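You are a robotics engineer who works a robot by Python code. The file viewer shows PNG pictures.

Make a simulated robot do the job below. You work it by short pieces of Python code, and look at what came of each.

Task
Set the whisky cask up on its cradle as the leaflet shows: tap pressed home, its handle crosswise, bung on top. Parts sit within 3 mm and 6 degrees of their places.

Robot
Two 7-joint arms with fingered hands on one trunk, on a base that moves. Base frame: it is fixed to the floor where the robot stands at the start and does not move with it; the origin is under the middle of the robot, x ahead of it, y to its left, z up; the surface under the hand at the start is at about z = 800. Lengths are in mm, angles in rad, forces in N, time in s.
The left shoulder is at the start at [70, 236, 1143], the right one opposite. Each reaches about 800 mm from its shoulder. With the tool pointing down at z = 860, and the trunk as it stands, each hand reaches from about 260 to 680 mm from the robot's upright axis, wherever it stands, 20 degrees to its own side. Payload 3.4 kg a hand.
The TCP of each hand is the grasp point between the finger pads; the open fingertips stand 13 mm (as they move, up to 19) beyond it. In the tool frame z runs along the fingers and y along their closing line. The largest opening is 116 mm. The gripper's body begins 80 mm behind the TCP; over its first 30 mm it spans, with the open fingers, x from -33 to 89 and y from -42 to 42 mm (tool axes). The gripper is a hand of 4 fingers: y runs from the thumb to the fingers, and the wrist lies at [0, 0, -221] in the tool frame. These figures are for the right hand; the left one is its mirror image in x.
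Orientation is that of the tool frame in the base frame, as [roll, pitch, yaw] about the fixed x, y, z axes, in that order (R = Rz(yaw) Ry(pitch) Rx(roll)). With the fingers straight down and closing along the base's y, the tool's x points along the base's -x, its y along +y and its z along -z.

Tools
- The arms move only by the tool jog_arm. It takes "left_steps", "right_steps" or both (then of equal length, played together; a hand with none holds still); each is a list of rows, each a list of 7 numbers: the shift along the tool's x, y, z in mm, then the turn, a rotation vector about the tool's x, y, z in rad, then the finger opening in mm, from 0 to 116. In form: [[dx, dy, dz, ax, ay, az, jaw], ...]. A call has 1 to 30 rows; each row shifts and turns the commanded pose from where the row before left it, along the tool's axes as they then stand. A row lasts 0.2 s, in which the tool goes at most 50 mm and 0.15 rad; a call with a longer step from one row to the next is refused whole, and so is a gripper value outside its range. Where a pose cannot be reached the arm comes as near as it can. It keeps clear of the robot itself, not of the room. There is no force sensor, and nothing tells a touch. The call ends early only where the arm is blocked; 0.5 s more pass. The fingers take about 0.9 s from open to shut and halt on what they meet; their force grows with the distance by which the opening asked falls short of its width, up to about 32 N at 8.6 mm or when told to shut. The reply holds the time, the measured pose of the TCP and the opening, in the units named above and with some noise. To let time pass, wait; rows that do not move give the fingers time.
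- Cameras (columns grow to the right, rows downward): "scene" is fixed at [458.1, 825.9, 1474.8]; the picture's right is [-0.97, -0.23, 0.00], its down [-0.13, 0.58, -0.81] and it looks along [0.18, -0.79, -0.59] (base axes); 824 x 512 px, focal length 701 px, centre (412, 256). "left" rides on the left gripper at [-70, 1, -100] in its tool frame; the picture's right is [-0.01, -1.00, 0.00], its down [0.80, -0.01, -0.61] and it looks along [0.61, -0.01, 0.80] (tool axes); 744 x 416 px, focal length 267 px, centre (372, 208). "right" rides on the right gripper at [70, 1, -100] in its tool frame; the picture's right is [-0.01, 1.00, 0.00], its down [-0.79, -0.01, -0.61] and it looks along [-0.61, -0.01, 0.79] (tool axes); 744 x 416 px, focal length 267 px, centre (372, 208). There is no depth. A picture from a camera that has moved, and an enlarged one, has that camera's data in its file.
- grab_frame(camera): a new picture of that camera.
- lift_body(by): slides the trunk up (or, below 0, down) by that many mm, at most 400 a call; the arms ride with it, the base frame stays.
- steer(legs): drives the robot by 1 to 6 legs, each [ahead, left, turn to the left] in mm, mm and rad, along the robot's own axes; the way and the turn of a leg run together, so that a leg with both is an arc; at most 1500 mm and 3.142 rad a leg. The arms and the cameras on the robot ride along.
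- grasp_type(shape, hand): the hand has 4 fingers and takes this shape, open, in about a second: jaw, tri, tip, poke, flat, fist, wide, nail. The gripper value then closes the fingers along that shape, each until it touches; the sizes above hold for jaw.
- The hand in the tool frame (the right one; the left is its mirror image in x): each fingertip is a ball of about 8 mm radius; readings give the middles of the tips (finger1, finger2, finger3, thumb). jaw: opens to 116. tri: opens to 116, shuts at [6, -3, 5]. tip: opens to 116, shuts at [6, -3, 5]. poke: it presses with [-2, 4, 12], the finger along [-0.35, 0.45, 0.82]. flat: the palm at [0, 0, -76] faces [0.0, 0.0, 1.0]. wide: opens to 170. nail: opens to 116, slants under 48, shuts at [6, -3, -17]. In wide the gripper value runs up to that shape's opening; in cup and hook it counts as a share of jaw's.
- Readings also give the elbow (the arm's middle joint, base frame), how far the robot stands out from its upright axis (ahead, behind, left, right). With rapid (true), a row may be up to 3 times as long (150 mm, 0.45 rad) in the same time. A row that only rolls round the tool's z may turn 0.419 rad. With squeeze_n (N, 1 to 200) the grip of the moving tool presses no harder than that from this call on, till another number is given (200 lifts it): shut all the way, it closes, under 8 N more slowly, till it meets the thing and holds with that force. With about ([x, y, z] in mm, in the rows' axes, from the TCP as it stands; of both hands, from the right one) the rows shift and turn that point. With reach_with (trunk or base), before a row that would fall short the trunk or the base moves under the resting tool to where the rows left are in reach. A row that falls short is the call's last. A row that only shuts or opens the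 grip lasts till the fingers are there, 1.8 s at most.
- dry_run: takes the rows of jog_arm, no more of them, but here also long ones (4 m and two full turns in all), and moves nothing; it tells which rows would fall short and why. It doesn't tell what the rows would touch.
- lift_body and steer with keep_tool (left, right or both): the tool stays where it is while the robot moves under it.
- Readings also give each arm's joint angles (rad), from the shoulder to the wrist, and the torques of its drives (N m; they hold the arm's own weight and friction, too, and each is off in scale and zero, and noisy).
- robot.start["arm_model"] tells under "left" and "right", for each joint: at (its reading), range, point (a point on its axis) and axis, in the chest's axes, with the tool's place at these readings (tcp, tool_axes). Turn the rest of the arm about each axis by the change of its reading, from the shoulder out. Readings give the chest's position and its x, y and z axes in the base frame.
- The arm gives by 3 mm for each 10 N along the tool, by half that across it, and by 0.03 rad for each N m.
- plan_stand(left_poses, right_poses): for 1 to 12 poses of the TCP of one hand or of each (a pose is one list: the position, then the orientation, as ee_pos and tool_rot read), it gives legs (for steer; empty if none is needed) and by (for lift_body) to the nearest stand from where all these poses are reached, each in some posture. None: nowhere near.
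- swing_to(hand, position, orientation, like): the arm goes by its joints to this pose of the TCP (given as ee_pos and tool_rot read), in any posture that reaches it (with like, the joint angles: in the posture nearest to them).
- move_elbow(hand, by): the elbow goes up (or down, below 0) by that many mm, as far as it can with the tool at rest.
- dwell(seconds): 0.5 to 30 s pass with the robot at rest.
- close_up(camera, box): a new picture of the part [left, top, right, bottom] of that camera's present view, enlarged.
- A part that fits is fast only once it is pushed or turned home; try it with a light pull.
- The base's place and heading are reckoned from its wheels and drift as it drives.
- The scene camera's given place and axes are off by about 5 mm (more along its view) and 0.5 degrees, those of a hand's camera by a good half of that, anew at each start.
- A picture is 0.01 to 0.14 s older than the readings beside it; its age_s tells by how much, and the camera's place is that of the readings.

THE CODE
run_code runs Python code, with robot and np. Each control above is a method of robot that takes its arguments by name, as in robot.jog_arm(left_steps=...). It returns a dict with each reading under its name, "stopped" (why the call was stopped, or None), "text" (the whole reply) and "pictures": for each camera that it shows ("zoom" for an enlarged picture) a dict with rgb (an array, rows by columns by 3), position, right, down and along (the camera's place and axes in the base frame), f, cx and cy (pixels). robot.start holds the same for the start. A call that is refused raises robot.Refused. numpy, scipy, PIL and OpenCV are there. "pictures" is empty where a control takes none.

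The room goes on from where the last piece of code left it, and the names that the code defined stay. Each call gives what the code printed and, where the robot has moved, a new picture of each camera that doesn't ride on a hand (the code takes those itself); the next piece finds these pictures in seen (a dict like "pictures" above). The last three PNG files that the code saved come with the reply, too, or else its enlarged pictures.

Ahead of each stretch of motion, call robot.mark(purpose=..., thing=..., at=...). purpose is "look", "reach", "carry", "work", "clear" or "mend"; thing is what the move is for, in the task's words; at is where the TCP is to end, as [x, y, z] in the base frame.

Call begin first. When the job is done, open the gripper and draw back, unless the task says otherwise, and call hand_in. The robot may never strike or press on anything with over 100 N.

Request:
begin()

```text
The code runs in /workdir/runs/start0.
t: 0.0
left_ee_pos: [512.9, 249.7, 1071.5]
left_tool_rot: [-3.141, -0.002, -3.141]
left_grip_width: 115.8
left_shape: jaw
left_fingertips: [[-19.5, 66.4, 4.6], [18.5, 66.6, 5.0], [19.1, -66.5, 4.7], [-18.9, -66.9, 5.6]]
left_joint angles: [1.618, 0.771, -1.162, 1.484, -1.576, 2.012, -0.853]
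left_joint torques: [11.66, 0.06, 6.52, 0.39, -0.02, 0.14, 0.04]
left_elbow: [283.5, 407.8, 1164.7]
right_ee_pos: [455.4, -160.3, 1054.4]
right_tool_rot: [3.141, -0.001, -3.14]
right_grip_width: 115.9
right_shape: jaw
right_fingertips: [[19.0, 66.3, 5.3], [-18.6, 65.4, 5.0], [-19.2, -65.7, 4.7], [18.5, -66.3, 4.5]]
right_joint angles: [1.524, 0.686, -1.098, 1.768, -1.52, 2.011, 2.655]
right_joint torques: [12.33, 0.21, 4.35, -0.57, -0.13, -0.02, 0.01]
right_elbow: [297.4, -390.3, 1145.7]
trunk travel left (down, up): [-650.0, 290.0]
robot x, y, heading: [-0.5, -2.9, -0.001]
stands out: [608.0, 263.0, 482.0, 463.0]
chest position: [3.4, 0.8, 1143.9]
chest axes: [[1.0, 0.0, -0.0031], [0.0, 1.0, -0.0002], [0.0031, 0.0002, 1.0]]
at 0 s; pictures: scene
```

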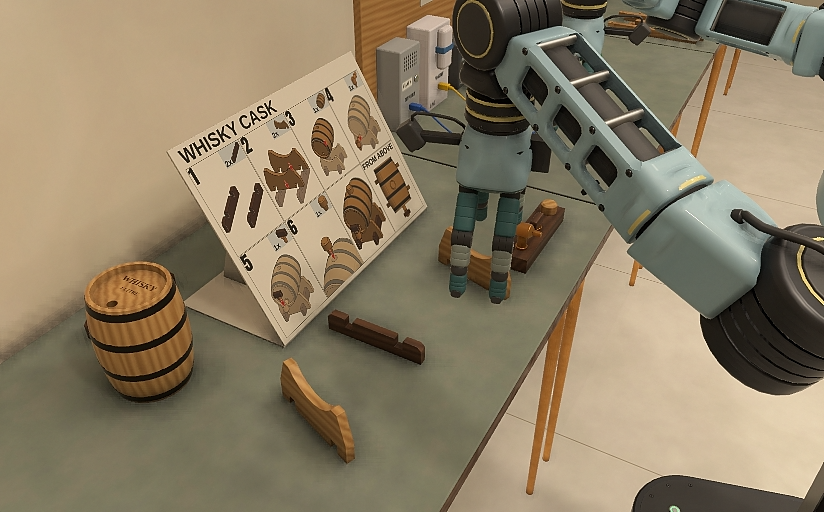

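```python
from PIL import Image
import os, json
def save(p,name):
    Image.fromarray(np.asarray(p['rgb']).astype(np.uint8)).save(name)
def info(p): return {k:(np.round(v,4).tolist() if k!='rgb' else np.shape(v)) for k,v in p.items() if not isinstance(v,str)}
z=robot.close_up(camera='scene',box=[160,40,440,350]); print(z['pictures'].keys()); save(z['pictures']['zoom'],'leaflet.png')
L0=robot.grab_frame(camera='left')['pictures']['left']; R0=robot.grab_frame(camera='right')['pictures']['right']
save(L0,'L0.png'); save(R0,'R0.png')
print(info(L0),info(R0),info(z['pictures']['zoom']))
print(robot.start.keys()); print(robot.start['arm_model'])
```

```text
dict_keys(['zoom'])
{'position': [581.6, 250.2, 1171.8], 'right': [0.0105, -1.0, 0.0008], 'down': [-0.7949, -0.0079, 0.6067], 'along': [-0.6067, -0.007, -0.7949], 'f': 266.9, 'cx': 372.0, 'cy': 208.0, 'age_s': 0.035, 'rgb': (416, 744, 3)} {'position': [384.6, -159.4, 1153.9], 'right': [0.0096, 1.0, -0.0013], 'down': [0.795, -0.0068, 0.6065], 'along': [0.6065, -0.0068, -0.7951], 'f': 266.9, 'cx': 372.0, 'cy': 208.0, 'age_s': 0.03, 'rgb': (416, 744, 3)} {'position': [458.1, 825.9, 1474.8], 'right': [-0.9736, -0.2283, 0.0], 'down': [-0.1348, 0.5751, -0.8069], 'along': [0.1842, -0.7856, -0.5907], 'f': 1158.2, 'cx': 597.0, 'cy': 356.7, 'age_s': 0.067, 'rgb': (512, 824, 3)}
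dict_keys(['stopped', 'text', 't', 'left_ee_pos', 'left_tool_rot', 'left_grip_width', 'left_shape', 'left_fingertips', 'left_joint angles', 'left_joint torques', 'left_elbow', 'right_ee_pos', 'right_tool_rot', 'right_grip_width', 'right_shape', 'right_fingertips', 'right_joint angles', 'right_joint torques', 'right_elbow', 'trunk travel left (down, up)', 'robot x, y, heading', 'stands out', 'chest position', 'chest axes', 'pictures', 'arm_model'])
{'left': {'at': [1.61775, 0.77144, -1.16221, 1.48336, -1.57638, 2.01167, -0.85312], 'range': [[-1.15192, 2.96706], [-0.40143, 2.56563], [-2.56563, 2.56563], [0.03491, 2.51327], [-2.86234, 2.86234], [-2.00713, 2.00713], [-3.00197, 3.00197]], 'point': [[66.4, 168.9, 0.3], [66.4, 235.8, 0.4], [125.2, 293.0, 3.3], [280.0, 407.6, 22.5], [364.9, 371.4, 64.2], [505.1, 248.7, 153.0], [505.4, 248.7, 98.0]], 'axis': [[0.0, -1.0, -0.0002], [-0.05, -0.0002, 0.9987], [-0.716, -0.6971, -0.036], [0.3225, -0.2846, -0.9028], [-0.6793, 0.5946, -0.4301], [0.6574, 0.7535, 0.0034], [-0.005, -0.0001, 1.0]], 'slides': [False, False, False, False, False, False, False], 'tcp': [506.2, 248.8, -68.4], 'tool_axes': [[-1.0, -0.0002, -0.005], [-0.0002, 1.0, 0.0001], [0.005, 0.0001, -1.0]]}, 'right': {'at': [1.5242, 0.68522, -1.09834, 1.76732, -1.51948, 2.01132, 2.65534], 'range': [[-1.15192, 2.96706], [-0.40143, 2.56563], [-2.56563, 2.56563], [0.03491, 2.51327], [-2.86234, 2.86234], [-2.00713, 2.00713], [-3.00197, 3.00197]], 'point': [[66.4, -169.5, 0.3], [66.4, -236.4, 0.2], [129.9, -288.3, -2.5], [294.7, -389.7, 3.3], [360.6, -326.0, 46.4], [447.3, -160.9, 134.9], [447.6, -160.9, 79.9]], 'axis': [[0.0, -1.0, -0.0002], [-0.0434, 0.0002, -0.9991], [0.7735, -0.6329, -0.0338], [-0.2491, -0.3526, 0.902], [0.4205, 0.7996, 0.4287], [-0.8841, 0.4673, -0.0046], [0.0053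, 0.0002, -1.0]], 'slides': [False, False, False, False, False, False, False], 'tcp': [448.5, -160.9, -86.5], 'tool_axes': [[-1.0, 0.0, -0.0053], [0.0, 1.0, 0.0002], [0.0053, 0.0002, -1.0]]}}
at 0 s; pictures: leaflet.png, L0.png, R0.png
```

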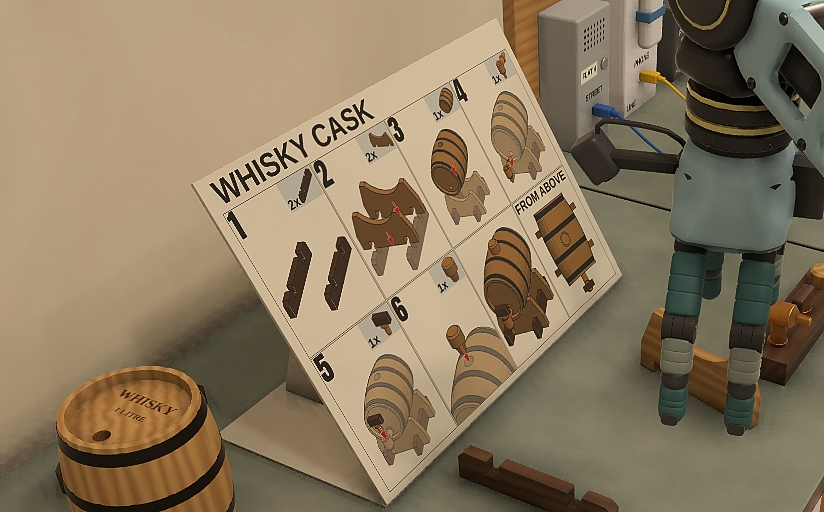

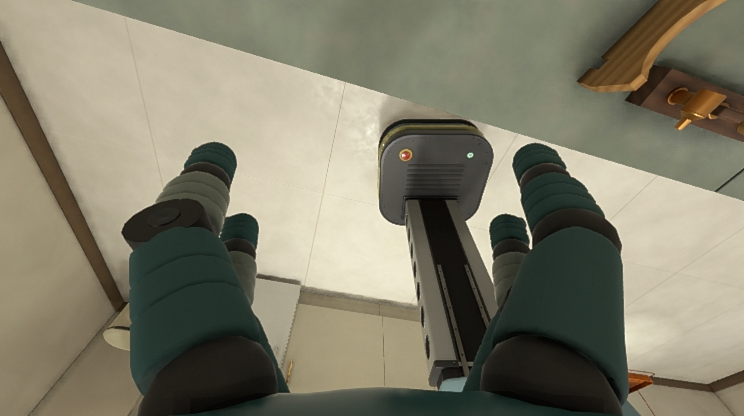

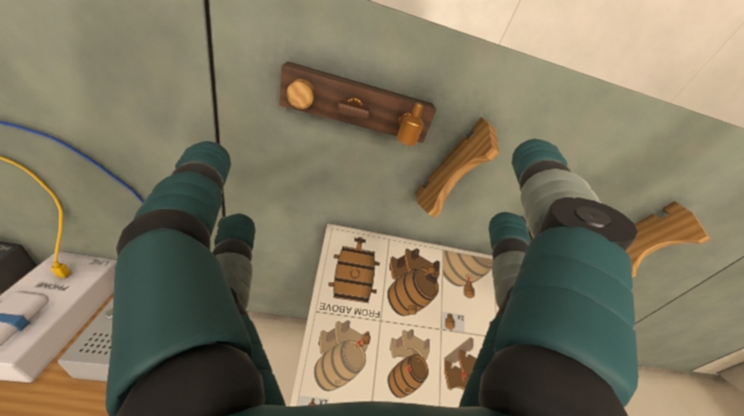

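```python
def zoom(cam,box,name):
    z=robot.close_up(camera=cam,box=box)['pictures']['zoom']; save(z,name); return z
z1=zoom('scene',[180,120,317,250],'a.png')
z2=zoom('scene',[280,60,417,200],'b.png')
z3=zoom('scene',[240,200,380,340],'c.png')
print(info(z1))
```

```text
{'position': [458.1, 825.9, 1474.8], 'right': [-0.9736, -0.2283, 0.0], 'down': [-0.1348, 0.5751, -0.8069], 'along': [0.1842, -0.7856, -0.5907], 'f': 2761.9, 'cx': 1055.9, 'cy': 535.6, 'age_s': 0.067, 'rgb': (512, 824, 3)}
at 0 s; pictures: a.png, b.png, c.png
```

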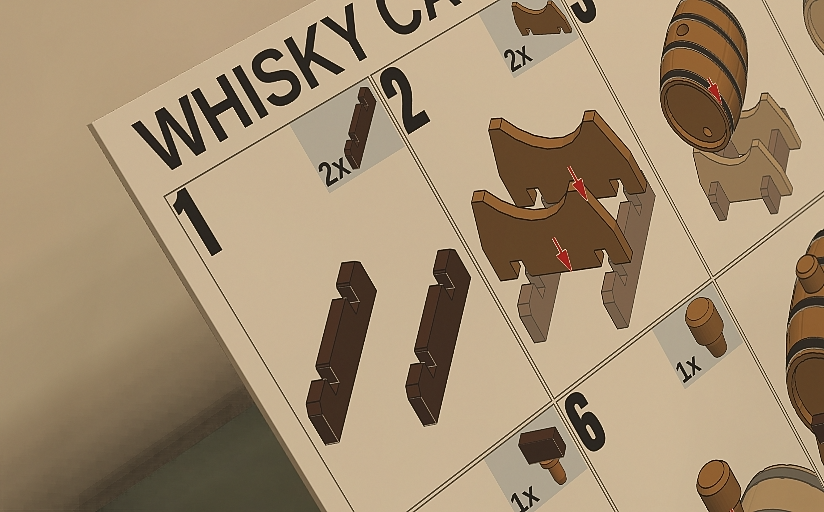

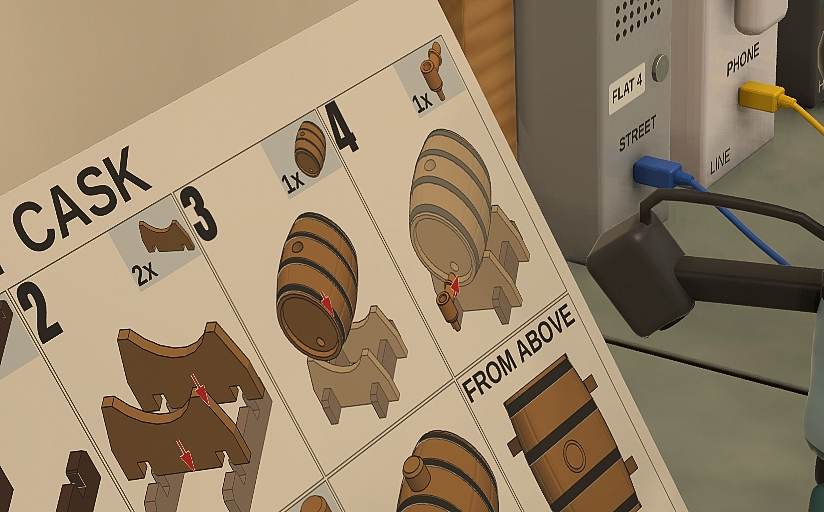

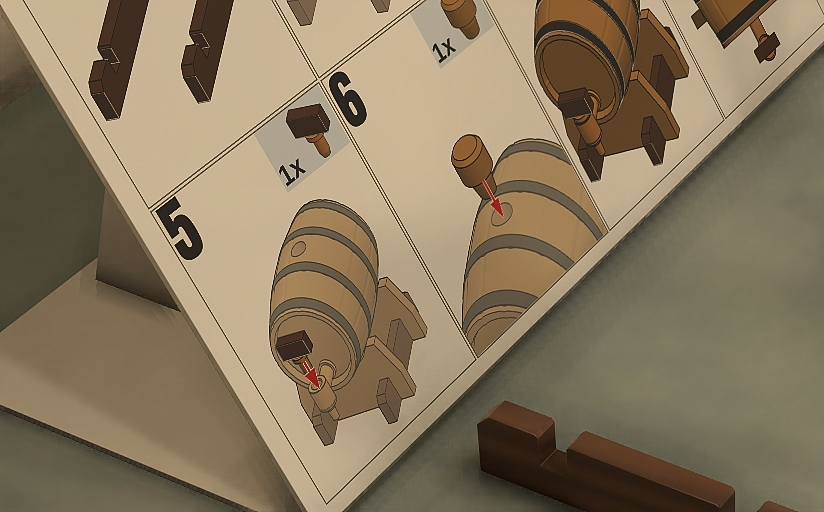

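```python
z1=zoom('scene',[420,180,600,320],'a.png')
z2=zoom('scene',[260,290,450,480],'b.png')
z3=zoom('scene',[60,240,230,420],'c.png')
```

```text
at 0 s; pictures: a.png, b.png, c.png
```

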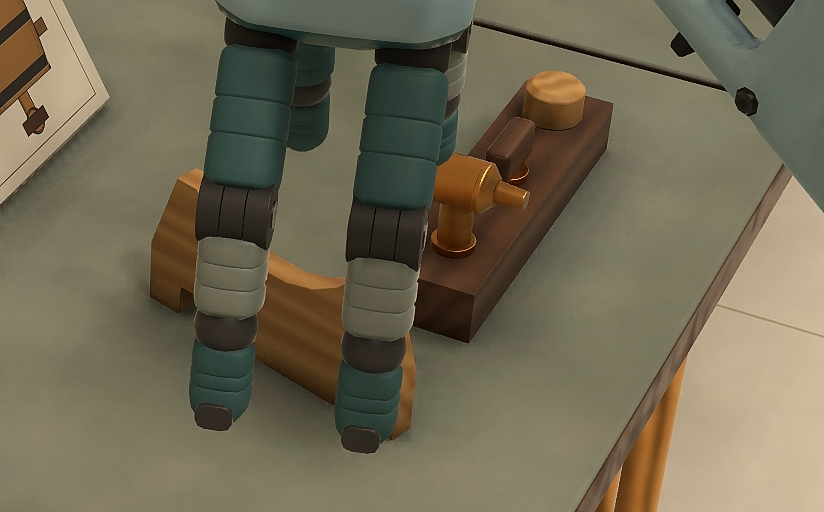

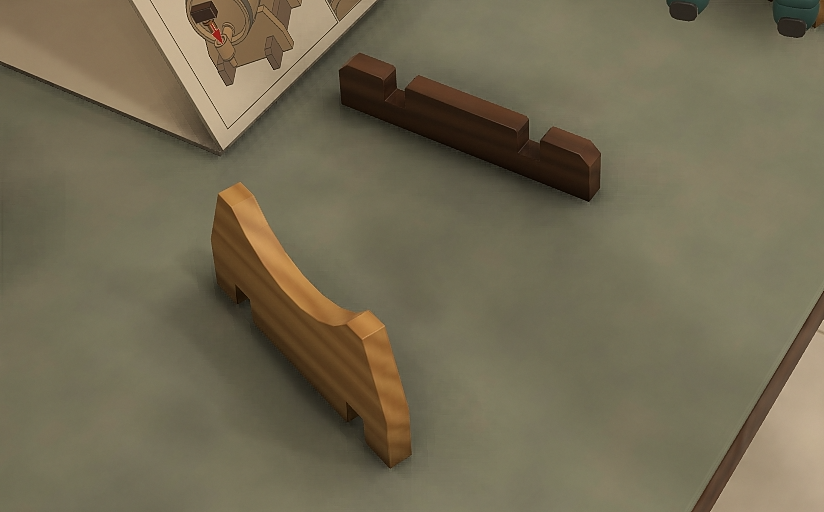

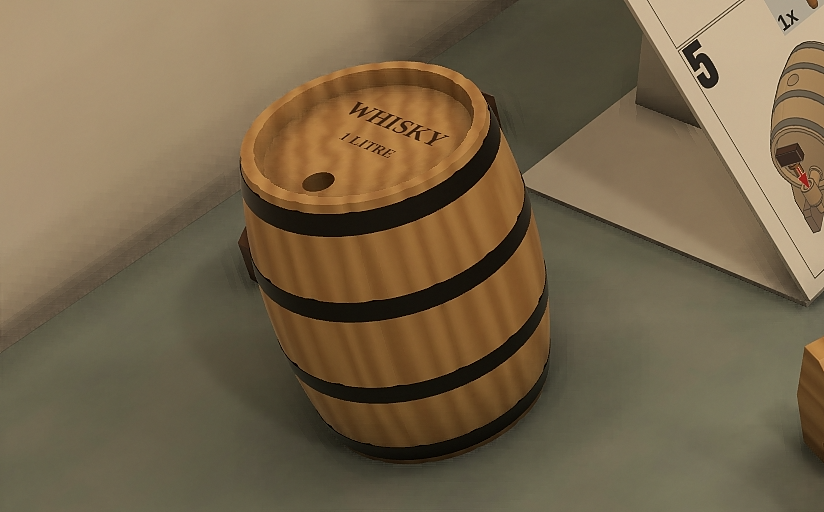

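```python
z1=zoom('right',[265,40,515,220],'a.png')
z2=zoom('right',[560,130,744,330],'b.png')
z3=zoom('scene',[560,0,824,160],'c.png')
```

```text
at 0 s; pictures: a.png, b.png, c.png
```

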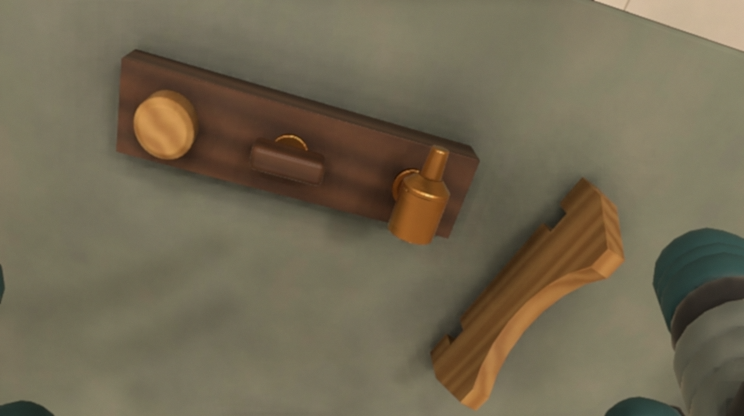

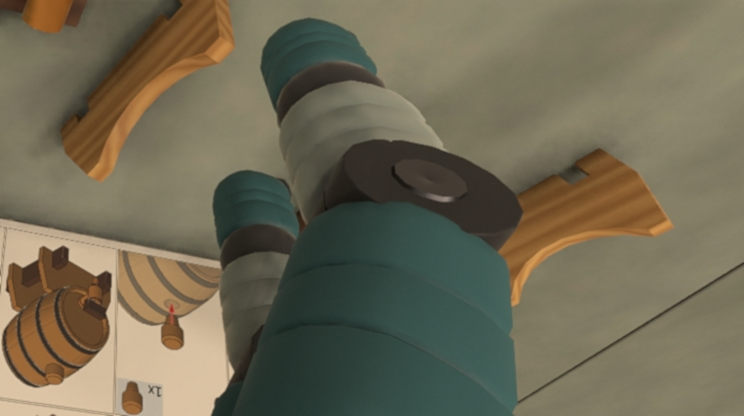

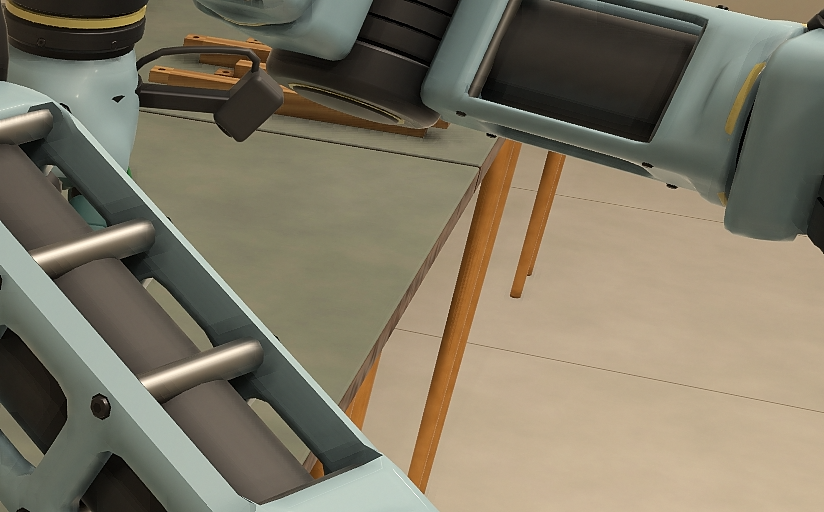

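```python
import cv2
from scipy.spatial.transform import Rotation as Rot
S0=robot.grab_frame(camera='scene')['pictures']['scene']
def ray(p,u,v):
    d=np.array(p['along'])+np.array(p['right'])*(u-p['cx'])/p['f']+np.array(p['down'])*(v-p['cy'])/p['f']
    return np.array(p['position'],float),d/np.linalg.norm(d)
def onz(p,u,v,z):
    o,d=ray(p,u,v); return o+d*(z-o[2])/d[2]
def proj(p,X):
    X=np.atleast_2d(X)-np.array(p['position']); 
    zc=X@np.array(p['along'])
    return np.stack([p['cx']+p['f']*(X@np.array(p['right']))/zc,p['cy']+p['f']*(X@np.array(p['down']))/zc],-1)
def tri(obs):
    A=np.zeros((3,3));b=np.zeros(3)
    for p,u,v in obs:
        o,d=ray(p,u,v);M=np.eye(3)-np.outer(d,d);A+=M;b+=M@o
    X=np.linalg.solve(A,b)
    return X,[round(float(np.linalg.norm(np.cross(X-ray(p,u,v)[0],ray(p,u,v)[1]))),2) for p,u,v in obs]
np.set_printoptions(precision=2,suppress=True,linewidth=150)
Zs_h=zoom('scene',[420,180,600,320],'x.png')
Zs_p=zoom('scene',[260,290,450,480],'x.png')
Zs_c=zoom('scene',[60,240,230,420],'x.png')
Zr_h=zoom('right',[265,40,515,220],'x.png')
Zr_2=zoom('right',[560,130,744,330],'x.png')
os.remove('x.png')
print('holder corner top near', tri([(Zs_h,475,295),(Zr_h,479,159)]))
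print('holder corner bot', tri([(Zs_h,469,342),(Zr_h,472,146)]))
print('holder far top', tri([(Zs_h,613,103),(Zr_h,122,58)]))
print('saddle tip', tri([(Zs_p,385,327),(Zr_2,672,227)]))
for n,(u,v) in dict(rail_a=(341,104),rail_b=(589,201),rail_c=(599,191),sad_a=(391,467),sad_b=(411,455),sad_c=(218,283)).items(): print(n,onz(Zs_p,u,v,800))
print('rail2',onz(Zs_c,252,283,800),onz(Zs_c,497,97,820))
print('cask bottom front',onz(Zs_c,420,461,800))
print('edge',onz(S0,441,510,800),onz(S0,612,229,800))
print('wall',onz(S0,0,362,800),onz(S0,200,240,800))
print('leaflet',onz(S0,285,346,800),onz(S0,427,209,800),onz(S0,185,305,800))
```

```text
holder corner top near (array([486.02, -80.83, 815.92]), [2.22, 2.22])
holder corner bot (array([486.27, -80.  , 790.93]), [2.35, 2.35])
holder far top (array([ 436.93, -264.32,  807.8 ]), [2.55, 2.55])
saddle tip (array([655.48, 325.54, 872.53]), [3.71, 3.71])
rail_a [744.31 126.36 800.  ]
rail_b [600.74 166.43 800.  ]
rail_c [597.38 158.44 800.  ]
sad_a [648.77 342.11 800.  ]
sad_b [642.22 334.13 800.  ]
sad_c [760.66 259.92 800.  ]
rail2 [1064.3   224.68  800.  ] [1004.12   83.28  820.  ]
cask bottom front [923.15 310.28 800.  ]
edge [530.79 377.47 800.  ] [ 351.67 -226.57  800.  ]
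wall [1154.81  291.34  800.  ] [1025.95  -34.51  800.  ]
leaflet [791.7  174.23 800.  ] [ 674.9  -216.59  800.  ] [969.01 125.61 800.  ]
at 0 s; pictures: 017_zoom.png, 018_zoom.png, 019_zoom.png
```

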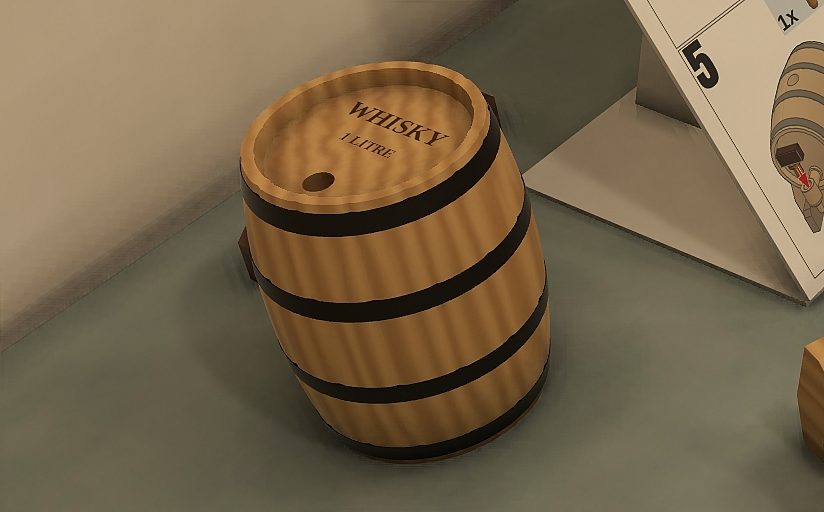

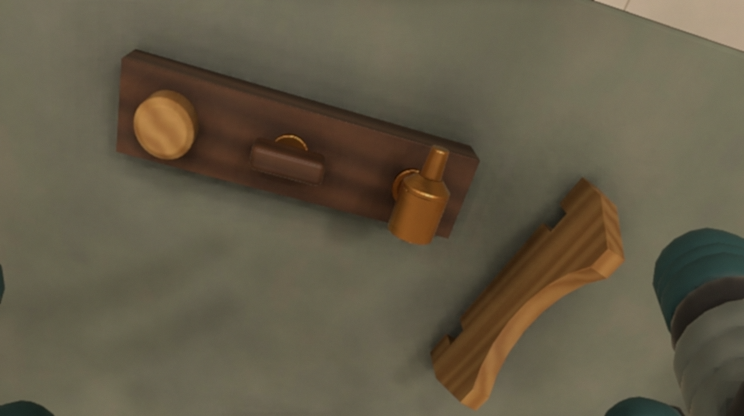

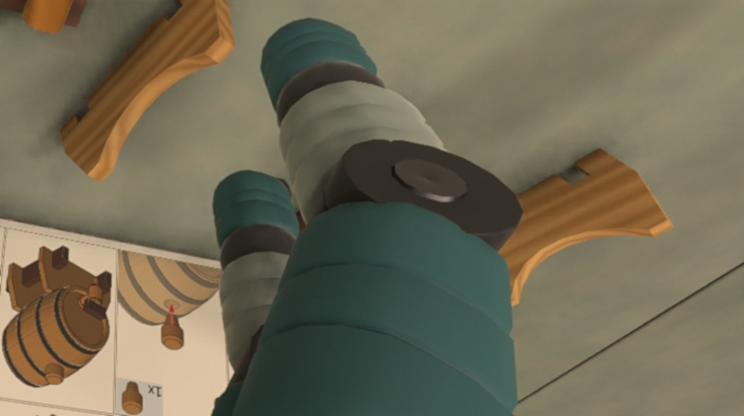

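```python
def gam(p,g=0.6):
    return (255*(np.asarray(p['rgb'])/255.)**g).astype(np.uint8)
def zoomg(cam,box,name,g=0.6):
    z=robot.close_up(camera=cam,box=box)['pictures']['zoom']; Image.fromarray(gam(z,g)).save(name); return z
Zc1=zoomg('scene',[70,255,207,340],'a.png')
Zc2=zoomg('scene',[70,325,207,410],'b.png')
Zr1=zoomg('scene',[310,295,447,380],'c.png')
```

```text
at 0 s; pictures: a.png, b.png, c.png
```

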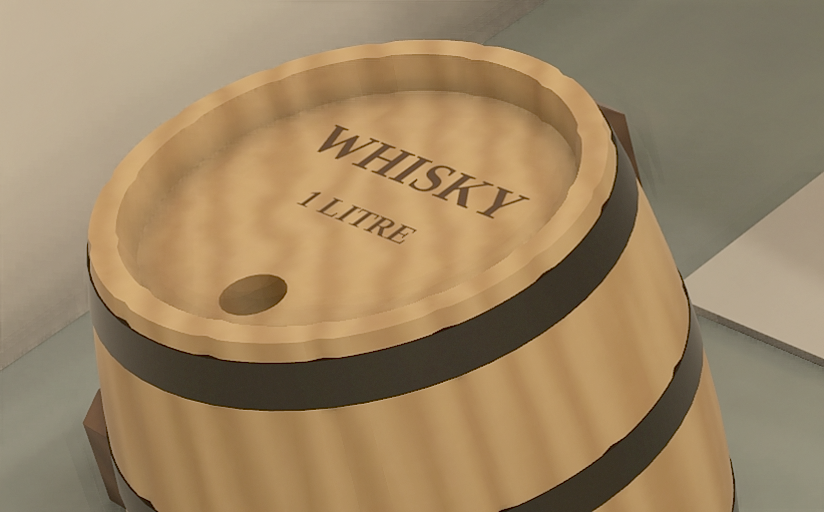

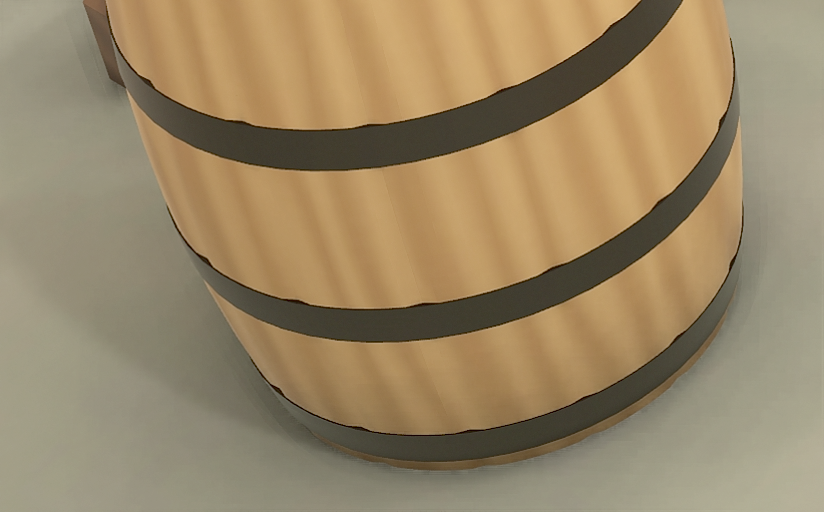

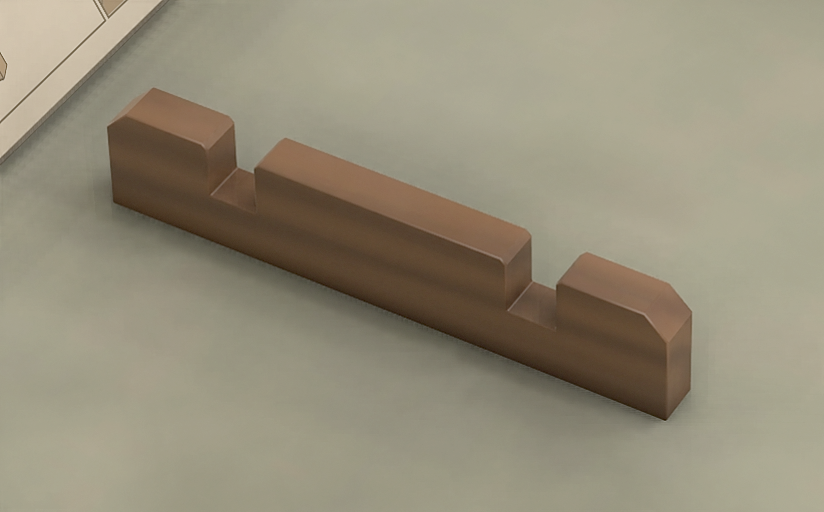

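```python
def Rm(rpy): return Rot.from_euler('xyz',rpy).as_matrix()
def pose(r,h): return np.array(r[h+'_ee_pos'],float),Rm(r[h+'_tool_rot'])
def tips(r,h):
    p,R=pose(r,h); return p+np.array(r[h+'_fingertips'])@R.T
st=robot.start
def overlay(p,name,pts=None,lines=None,circ=None,g=0.7,scale=1):
    im=np.ascontiguousarray(gam(p,g))
    if scale!=1: im=cv2.resize(im,None,fx=scale,fy=scale,interpolation=cv2.INTER_CUBIC)
    S=16
    def P(X): return ((proj(p,X)+0.5*0)*scale*S).round().astype(int)
    if pts is not None:
        for q in P(pts): cv2.circle(im,tuple(map(int,q)),2*S,(255,0,0),-1,cv2.LINE_AA,4)
    if lines is not None:
        for l in lines:
            cv2.polylines(im,[P(np.array(l)).astype(np.int32)],False,(0,255,255),1,cv2.LINE_AA,4)
    if circ is not None:
        for X,r in circ:
            zc=(X-np.array(p['position']))@np.array(p['along'])
            cv2.circle(im,tuple(map(int,P(X)[0])),int(r*p['f']/zc*S*scale),(255,0,0),1,cv2.LINE_AA,4)
    Image.fromarray(im).save(name)
Zt=robot.close_up(camera='scene',box=[410,225,547,310])['pictures']['zoom']
overlay(Zt,'a.png',circ=[(t,8) for t in tips(st,'left')])
overlay(L0,'b.png',circ=[(t,8) for t in tips(st,'left')],scale=1.5)
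overlay(R0,'c.png',circ=[(t,8) for t in tips(st,'right')],scale=1.5)
print(proj(S0,tips(st,'left')),proj(S0,tips(st,'right')))
```

```text
[[459.2  283.84]
 [499.69 290.07]
 [516.33 213.79]
 [481.21 210.03]] [[579.18 123.95]
 [551.78 120.82]
 [557.37  84.59]
 [582.32  86.49]]
at 0 s; pictures: a.png, b.png, c.png
```

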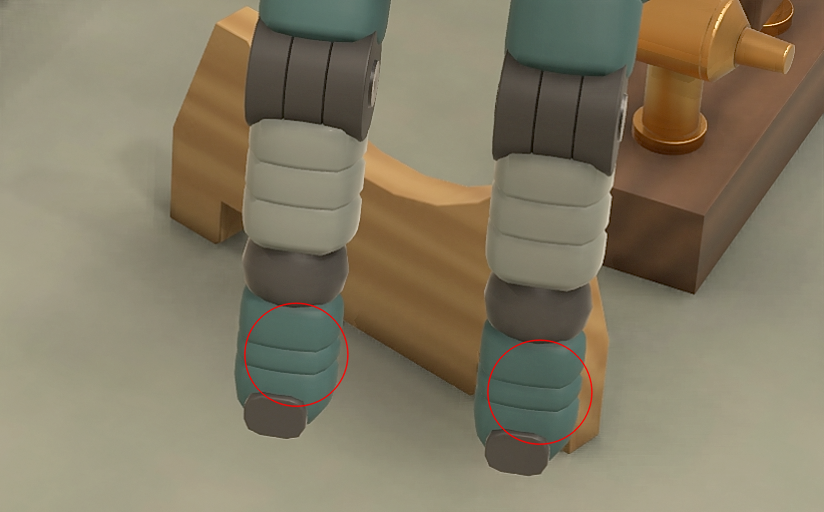

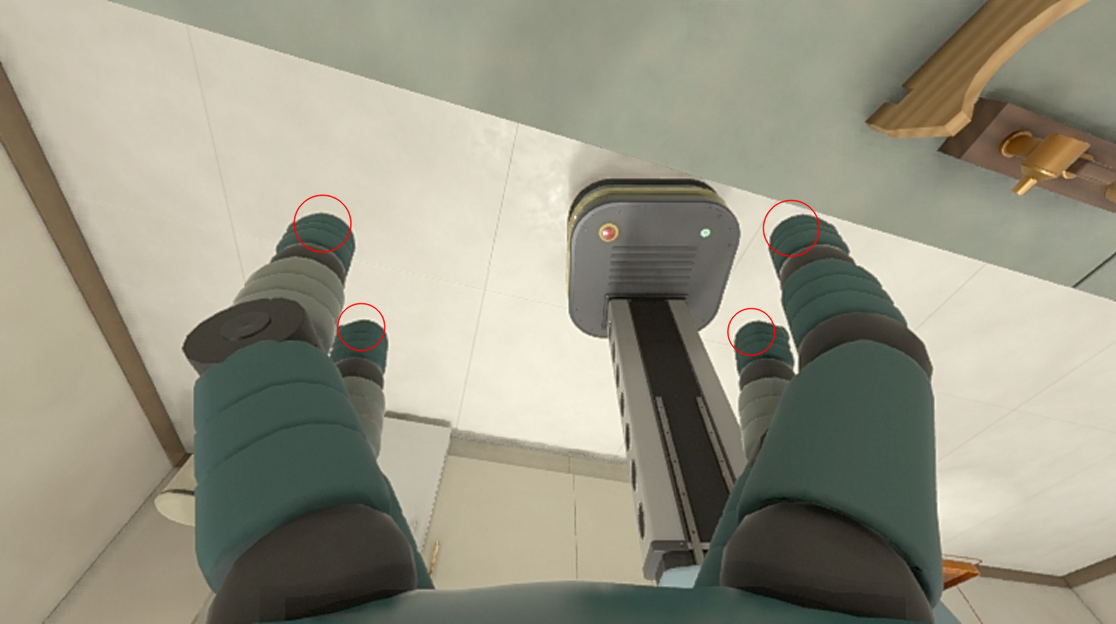

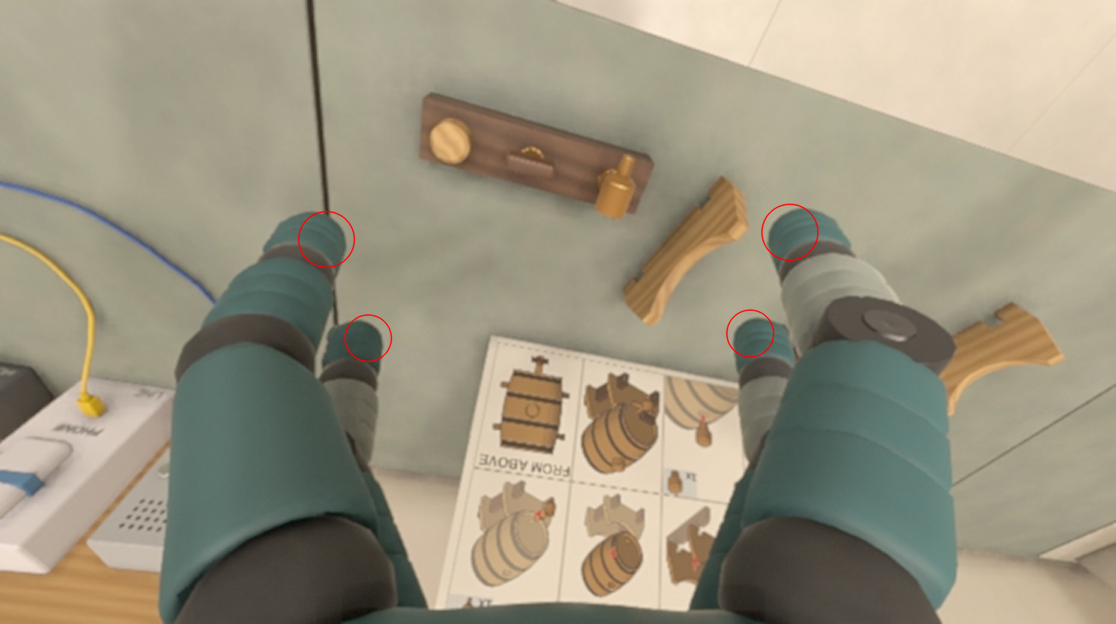

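```python
Zsa1=zoomg('scene',[250,350,387,435],'a.png')
Zsa2=zoomg('scene',[260,385,397,470],'b.png')
Zh1=zoomg('scene',[470,192,607,277],'c.png')
```

```text
at 0 s; pictures: a.png, b.png, c.png
```

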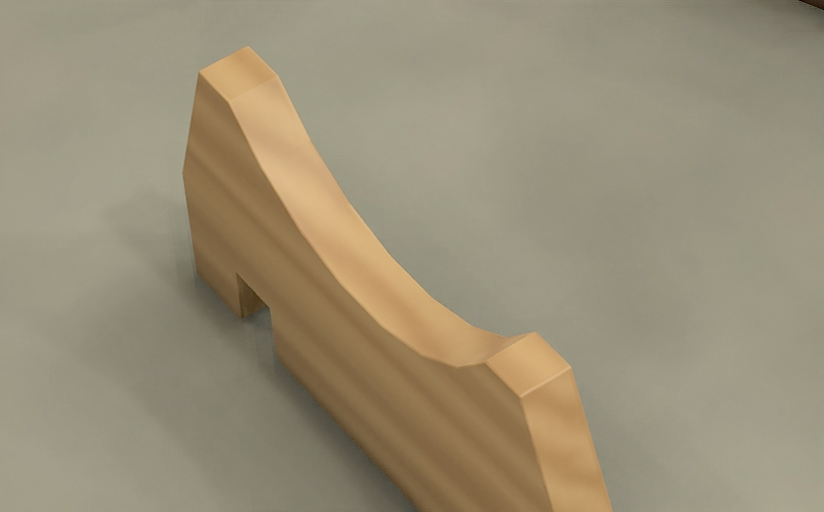

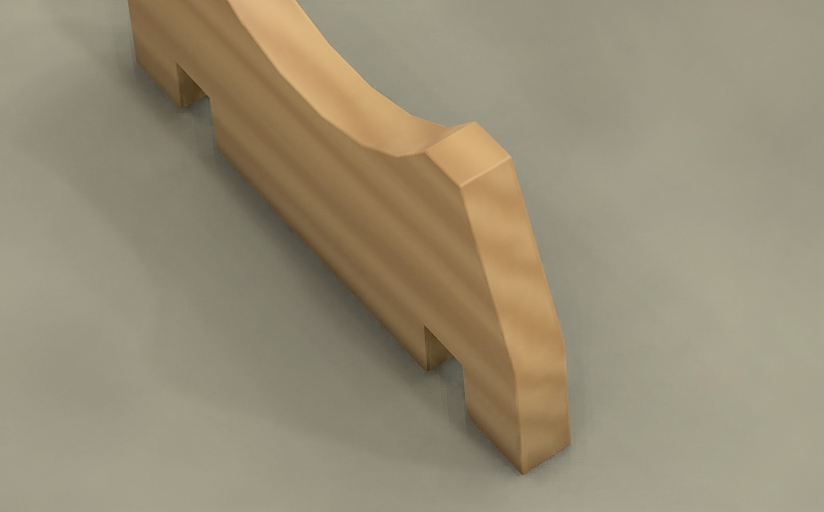

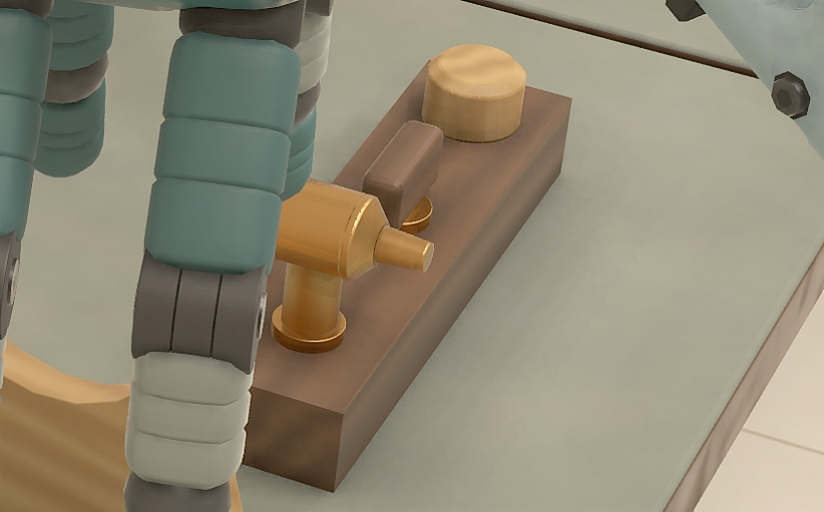

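```python
Rh1=zoomg('right',[330,80,454,150],'a.png')
Rh2=zoomg('right',[370,110,560,220],'b.png')
Lh1=zoomg('left',[560,30,744,140],'c.png')
```

```text
at 0 s; pictures: a.png, b.png, c.png
```

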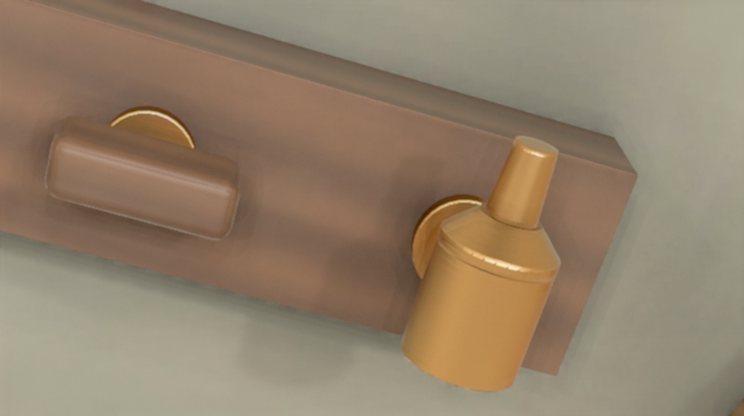

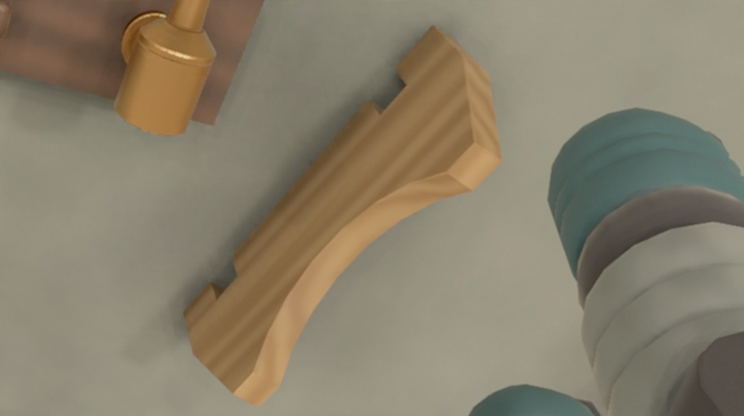

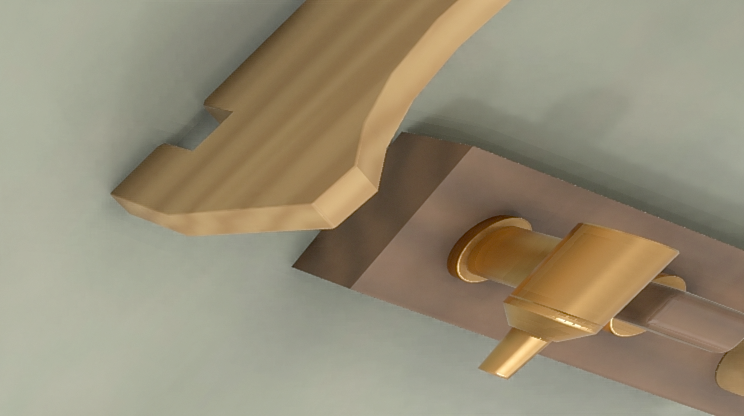

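```python
from scipy.optimize import least_squares
PAR={};PRI={}
def addp(n,v,s=None):
    PAR[n]=float(v)
    if s is not None: PRI[n]=(float(v),s)
for c,(sp,sr) in dict(scene=(4,0.007),left=(2.2,0.004),right=(2.2,0.004)).items():
    for i in range(3): addp(f'{c}_t{i}',0,sp*(1.6 if (i==2 and c=='scene') else 1)); addp(f'{c}_r{i}',0,sr)
def camfix(p,cam,P=None,stn=None):
    P=PAR if P is None else P
    C=np.array([p['right'],p['down'],p['along']],float).T
    U,_,Vt=np.linalg.svd(C); C=U@Vt
    t=np.array([P[f'{cam}_t{i}'] for i in range(3)]); r=np.array([P[f'{cam}_r{i}'] for i in range(3)])
    o=np.array(p['position'],float)+C@t; C=C@Rot.from_rotvec(r).as_matrix()
    stn=p.get('stn',0) if stn is None else stn
    if cam!='scene' and stn!=0:
        o,C=stn2w(o,C,stn,P)
    q=dict(p); q.update(position=o,right=C[:,0],down=C[:,1],along=C[:,2]); return q
def Rz(a): return np.array([[np.cos(a),-np.sin(a),0],[np.sin(a),np.cos(a),0],[0,0,1.]])
STC={}
def stn2w(o,C,stn,P):
    c=STC[stn]; R=Rz(P[f'st{stn}_a'])
    return c+R@(o-c)+np.array([P[f'st{stn}_x'],P[f'st{stn}_y'],0]),R@C
def place(P,n,x): return np.array([P[n+'_x'],P[n+'_y'],P['zt']])+Rz(P[n+'_a'])@np.array(x,float)
addp('zt',797,6)
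for n,v in dict(rL=150,rT=12,rH=30,rc=40,rnw=13,rnz=15,rb=6,sL=140,sT=12,sH=70,sh1=35,sa1=55,sa2=43,sc=45,snw=13,snz=15,hL=190,hW=50,hH=26).items(): addp(n,v,20)
def obj(n,x,y,a): addp(n+'_x',x);addp(n+'_y',y);addp(n+'_a',a)
TA=np.radians(-16.5)
obj('r1',672,140,TA); obj('r2',1030,155,np.radians(67)); obj('sA',700,298,np.radians(-36)); obj('sB',570,-20,np.radians(-45)); obj('ho',485,-178,np.radians(73.5))
def railpt(P,k,sx,sy):
    L,T,H,c,nw,nz,b=[P[q] for q in 'rL rT rH rc rnw rnz rb'.split()]
    x,z=dict(bot=(L/2,0),bev0=(L/2,H-b),bev1=(L/2-b,H),no=(c+nw/2,nz),ni=(c-nw/2,nz),to=(c+nw/2,H),ti=(c-nw/2,H))[k]
    return [sx*x,sy*T/2,z]
def sadpt(P,k,sx,sy):
    L,T,H,h1,a1,a2,c,nw,nz=[P[q] for q in 'sL sT sH sh1 sa1 sa2 sc snw snz'.split()]
    x,z=dict(bot=(L/2,0),sh=(L/2,h1),to=(a1,H),ti=(a2,H),no=(c+nw/2,nz),ni=(c-nw/2,nz))[k]
    return [sx*x,sy*T/2,z]
def holpt(P,k,sx,sy): return [sx*P['hL']/2,sy*P['hW']/2,P['hH']*(k=='top')]
OBS=[]
def ob(p,cam,n,lst,sig=1.5):
    fn={'r':railpt,'s':sadpt,'h':holpt}[n[0]]
    for k,sx,sy,u,v in lst:
        OBS.append((p,cam,(lambda P,k=k,sx=sx,sy=sy,fn=fn,n=n:place(P,n,fn(P,k,sx,sy))),u,v,sig,f'{n}.{k}{sx}{sy}'))
def solve(verbose=True,thr=2.5,loss='soft_l1'):
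    names=list(PAR); 
    def res(x):
        P=dict(zip(names,x)); out=[]; cache={}
        for p,cam,fn,u,v,s,_ in OBS:
            if id(p) not in cache: cache[id(p)]=camfix(p,cam,P)
            out.extend((proj(cache[id(p)],fn(P))[0]-[u,v])/s)
        out.extend([(P[n]-m)/s for n,(m,s) in PRI.items()])
        for e in EXTRA: out.extend(np.atleast_1d(e(P)))
        return np.array(out)
    x0=np.array([PAR[n] for n in names]); sc=np.array([0.01 if (n.endswith('_a') or '_r' in n) else 1 for n in names])
    r=least_squares(res,x0,x_scale=sc,loss=loss,f_scale=2,max_nfev=30)
    PAR.update(zip(names,r.x))
    global SD
    SD=dict(zip(names,np.sqrt(np.diag(np.linalg.pinv(r.jac.T@r.jac)))))
    e=r.fun[:2*len(OBS)].reshape(-1,2)
    print('rms',np.sqrt((e**2).mean()))
    for o,q in zip(OBS,e):
        if np.abs(q).max()>thr: print('  out',o[1],o[6],q*o[5])
def show(*pre):
    print(', '.join(f"{n}={PAR[n]*(57.296 if (n.endswith('_a') or '_r' in n) else 1):.2f}±{SD.get(n,0)*(57.296 if (n.endswith('_a') or '_r' in n) else 1):.2f}" for n in PAR if (not pre or n.startswith(pre))))
EXTRA=[]
ob(Zr1,'scene','r1',[('bot',1,1,114,203),('bot',-1,1,667,420),('bev0',1,1,108,126),('bev0',-1,1,668,342),('bev1',-1,1,646,314),('bot',-1,-1,690,390),('bev0',-1,-1,691,311),('bev1',-1,-1,669,283),('bev1',1,-1,154,88),('no',1,1,211,194),('ni',1,1,256,212),('no',1,-1,237,168),('ni',-1,1,508,310),('no',-1,1,557,329),('ni',-1,-1,532,282)])
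ob(Zsa1,'scene','sA',[('to',1,1,199,71),('to',1,-1,248,46),('ti',1,1,229,101),('ti',1,-1,277,76),('sh',1,1,183,175),('bot',1,1,197,274),('no',1,1,237,272),('ni',1,1,271,308),('ti',-1,1,486,363),('ti',-1,-1,534,332),('to',-1,1,521,398),('to',-1,-1,571,367)])
ob(Zsa2,'scene','sA',[('bot',-1,1,523,474),('bot',-1,-1,570,444),('ni',-1,1,425,324),('no',-1,1,463,364),('sh',-1,1,515,374)])
ob(Zh1,'scene','ho',[('top',1,1,343,414),('bot',1,1,334,492),('top',-1,1,571,98),('bot',-1,1,561,174),('top',-1,-1,430,60)])
ob(Rh1,'right','ho',[('top',1,1,637,174),('bot',1,1,614,137),('top',1,-1,557,376)])
ob(Zr_h,'right','ho',[('top',-1,1,122,58),('bot',-1,1,136,50),('top',-1,-1,117,151)],1.0)
ob(Lh1,'left','ho',[('top',1,1,350,288),('bot',1,1,292,266),('top',1,-1,473,146),('bot',1,-1,403,131)])
ob(Lh1,'left','sB',[('bot',-1,1,110,193),('sh',-1,1,170,215),('to',-1,1,312,204),('to',-1,-1,332,228),('ti',-1,1,357,165),('ti',-1,-1,378,190),('no',-1,1,192,151),('ni',-1,1,233,111)])
ob(Rh2,'right','sB',[('bot',-1,-1,433,26),('to',-1,-1,474,140),('to',-1,1,501,160),('ti',-1,-1,446,171),('ti',-1,1,471,191),('no',-1,-1,406,86),('ni',-1,-1,380,115),('bot',1,-1,183,314),('to',1,-1,234,393),('to',1,1,258,406),('sh',1,-1,193,350)])
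ob(Zr_2,'right','sA',[('bot',-1,-1,600,148),('to',-1,1,673,226)],2)
ob(Zs_h,'scene','sB',[('bot',1,1,150,295),('sh',1,1,152,245),('to',1,1,178,178),('to',1,-1,195,168)],1.5)
ob(Zc1,'scene','r2',[('bev0',1,-1,82,425),('bev0',-1,1,624,114)],2)
ob(Zc2,'scene','r2',[('bot',1,-1,108,78)],3)
solve();show()
```

```text
rms 0.5192989729192364
scene_t0=2.70±2.85, scene_r0=0.73±0.12, scene_t1=1.28±2.54, scene_r1=-0.05±0.14, scene_t2=-0.84±4.65, scene_r2=-0.43±0.13, left_t0=-0.50±1.84, left_r0=0.13±0.17, left_t1=-0.82±1.73, left_r1=-0.15±0.17, left_t2=-0.12±1.71, left_r2=0.21±0.20, right_t0=-0.63±2.05, right_r0=0.12±0.17, right_t1=-0.03±1.75, right_r1=0.09±0.14, right_t2=0.24±1.73, right_r2=0.03±0.14, zt=804.47±2.55, rL=149.97±0.88, rT=11.07±0.25, rH=29.78±0.37, rc=40.23±0.27, rnw=12.65±0.33, rnz=14.71±0.34, rb=5.84±0.21, sL=139.89±0.80, sT=11.31±0.16, sH=69.46±0.49, sh1=29.27±0.40, sa1=56.23±0.33, sa2=44.70±0.29, sc=45.15±0.29, snw=12.89±0.29, snz=14.95±0.32, hL=180.58±1.06, hW=43.89±0.33, hH=25.60±0.35, r1_x=670.78±2.06, r1_y=130.00±1.99, r1_a=-15.53±0.25, r2_x=1035.98±3.69, r2_y=147.02±2.78, r2_a=70.03±0.41, sA_x=700.21±2.21, sA_y=288.60±2.27, sA_a=-36.26±0.20, sB_x=563.50±1.79, sB_y=-51.68±1.86, sB_a=-32.42±0.24, ho_x=480.93±1.84, ho_y=-176.81±2.21, ho_a=74.40±0.18
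at 0 s; pictures: none, as the robot has not moved
```

```python
TA=np.radians(-15.6); RT=Rz(TA)
def T2W(u,w,z): return RT@np.array([u,w,0.])+[0,0,z]
def W2T(X): return (np.asarray(X)@RT)
th=np.linspace(0,2*np.pi,181)
def circle(c,r,ax=(0,0,1)):
    ax=np.array(ax,float);ax/=np.linalg.norm(ax); a=np.cross(ax,[1,0,0] if abs(ax[0])<.9 else [0,1,0]);a/=np.linalg.norm(a);b=np.cross(ax,a)
    return np.array(c)+r*(np.outer(np.cos(th),a)+np.outer(np.sin(th),b))
def dpoly(Q,pts):
    pts=np.atleast_2d(pts).astype(float); A=Q[:-1];B=Q[1:];D=B-A; out=[]
    for q in pts:
        t=np.clip(((q-A)*D).sum(1)/((D*D).sum(1)+1e-12),0,1); E=q-(A+t[:,None]*D); d=np.hypot(*E.T); i=d.argmin()
        out.append(d[i]*np.sign(D[i,0]*E[i,1]-D[i,1]*E[i,0]))
    return np.array(out)
c1=camfix(Zc1,'scene');c2=camfix(Zc2,'scene'); zt=PAR['zt']
def f(x):
    cx,cy,H,ro,ri,dep=x
    return np.r_[dpoly(proj(c1,circle([cx,cy,zt+H],ro)),[(88,240),(430,40),(611,150),(280,343),(200,99),(540,62),(520,270),(150,318)]),
      dpoly(proj(c1,circle([cx,cy,zt+H],ri)),[(117,243),(420,54),(583,150),(280,327),(200,121),(500,262)]),
      dpoly(proj(c1,circle([cx,cy,zt+H-dep],ri)),[(430,91),(300,112),(200,172),(540,120)]),
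      dpoly(proj(c2,circle([cx,cy,zt],ro)),[(450,470),(380,464),(550,455),(650,410),(710,350),(320,440)])]
r=least_squares(f,[950,260,150,50,44,10]); print(r.x,np.abs(r.fun).max()); ck=r.x
hole=onz(c1,253,294,zt+ck[2]-ck[5]); d=hole[:2]-ck[:2]; print('hole',hole,np.linalg.norm(d),np.degrees(np.arctan2(-d[1],-d[0])))
print('hole dia',np.linalg.norm(onz(c1,219,303,hole[2])-onz(c1,287,286,hole[2])))
a=onz(c1,318,150,hole[2]);b=onz(c1,505,219,hole[2]); print('text dir',np.degrees(np.arctan2(*(b-a)[1::-1])))
print('cask T',W2T([ck[0],ck[1],0]))
# hoops
for pts,c in [([(280,363),(150,336),(450,328),(600,210)],c1),([(280,410),(150,385),(450,378),(600,262)],c1),([(320,130),(200,110),(500,94),(620,20)],c2),([(320,171),(200,148),(500,138),(640,52)],c2),([(370,309),(250,288),(550,271),(690,165)],c2),([(370,342),(250,316),(550,307),(690,210)],c2),([(420,435),(330,420),(580,402),(700,318)],c2)]:
    r=least_squares(lambda x:dpoly(proj(c,circle([ck[0],ck[1],zt+x[0]],x[1])),pts),[80,55]); print(r.x,np.abs(r.fun).max())
s0=camfix(S0,'scene')
for n,(u,v) in dict(lf_bl=(285,346),lf_br=(427,209),foot=(185,305),wall1=(0,362),wall2=(200,240),edge1=(441,510),edge2=(612,229)).items(): print(n,W2T(onz(s0,u,v,zt)))
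# leaflet top corner: same w as the bottom-left corner
o,dv=ray(s0,168,152); wl=W2T(onz(s0,285,346,zt))[1]; k=(wl-W2T(o)[1])/W2T(dv)[1]; print('leaflet top',W2T(o+k*dv))
for n in ['r1','r2','sA','sB','ho']: print(n,W2T([PAR[n+'_x'],PAR[n+'_y'],0]),np.degrees(PAR[n+'_a']-TA))
Zw=zoomg('scene',[0,130,300,400],'a.png',0.5)
```

```text
[937.63 259.24 150.84  49.13  43.93  10.16] 4.086767468596181
hole [946.89 284.12 945.15] 26.55191580248388 -110.41070979924424
hole dia 12.667387439420729
text dir 166.97647511638232
cask T [833.38 501.84   0.  ]
[-4040737.72  5480134.66] 41.171623901613394
[-4800822.13  6370444.89] 42.20260685951413
[103.53  55.58] 0.8588363229345704
[94.38 57.34] 1.1607418699924028
[55.98 56.67] 4.2516510588468535
[47.78 57.74] 3.139516565141872
[14.21 52.  ] 0.4610054176026896
lf_bl [718.61 371.41 804.47]
lf_br [717.49 -46.45 804.47]
foot [903.56 373.02 804.47]
wall1 [1034.21  585.68  804.47]
wall2 [1005.09  231.82  804.47]
edge1 [409.96 497.36 804.47]
edge2 [ 405.53 -147.32  804.47]
leaflet top [ 869.87  371.41 1066.23]
r1 [611.11 305.59   0.  ] 0.07194458954230223
r2 [958.28 420.2    0.  ] 85.62647914017703
sA [596.81 466.26   0.  ] -20.65969519477923
sB [556.64 101.76   0.  ] -16.81752902568632
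ho [510.76 -40.97   0.  ] 90.00097250060242
at 0 s; pictures: a.png
```

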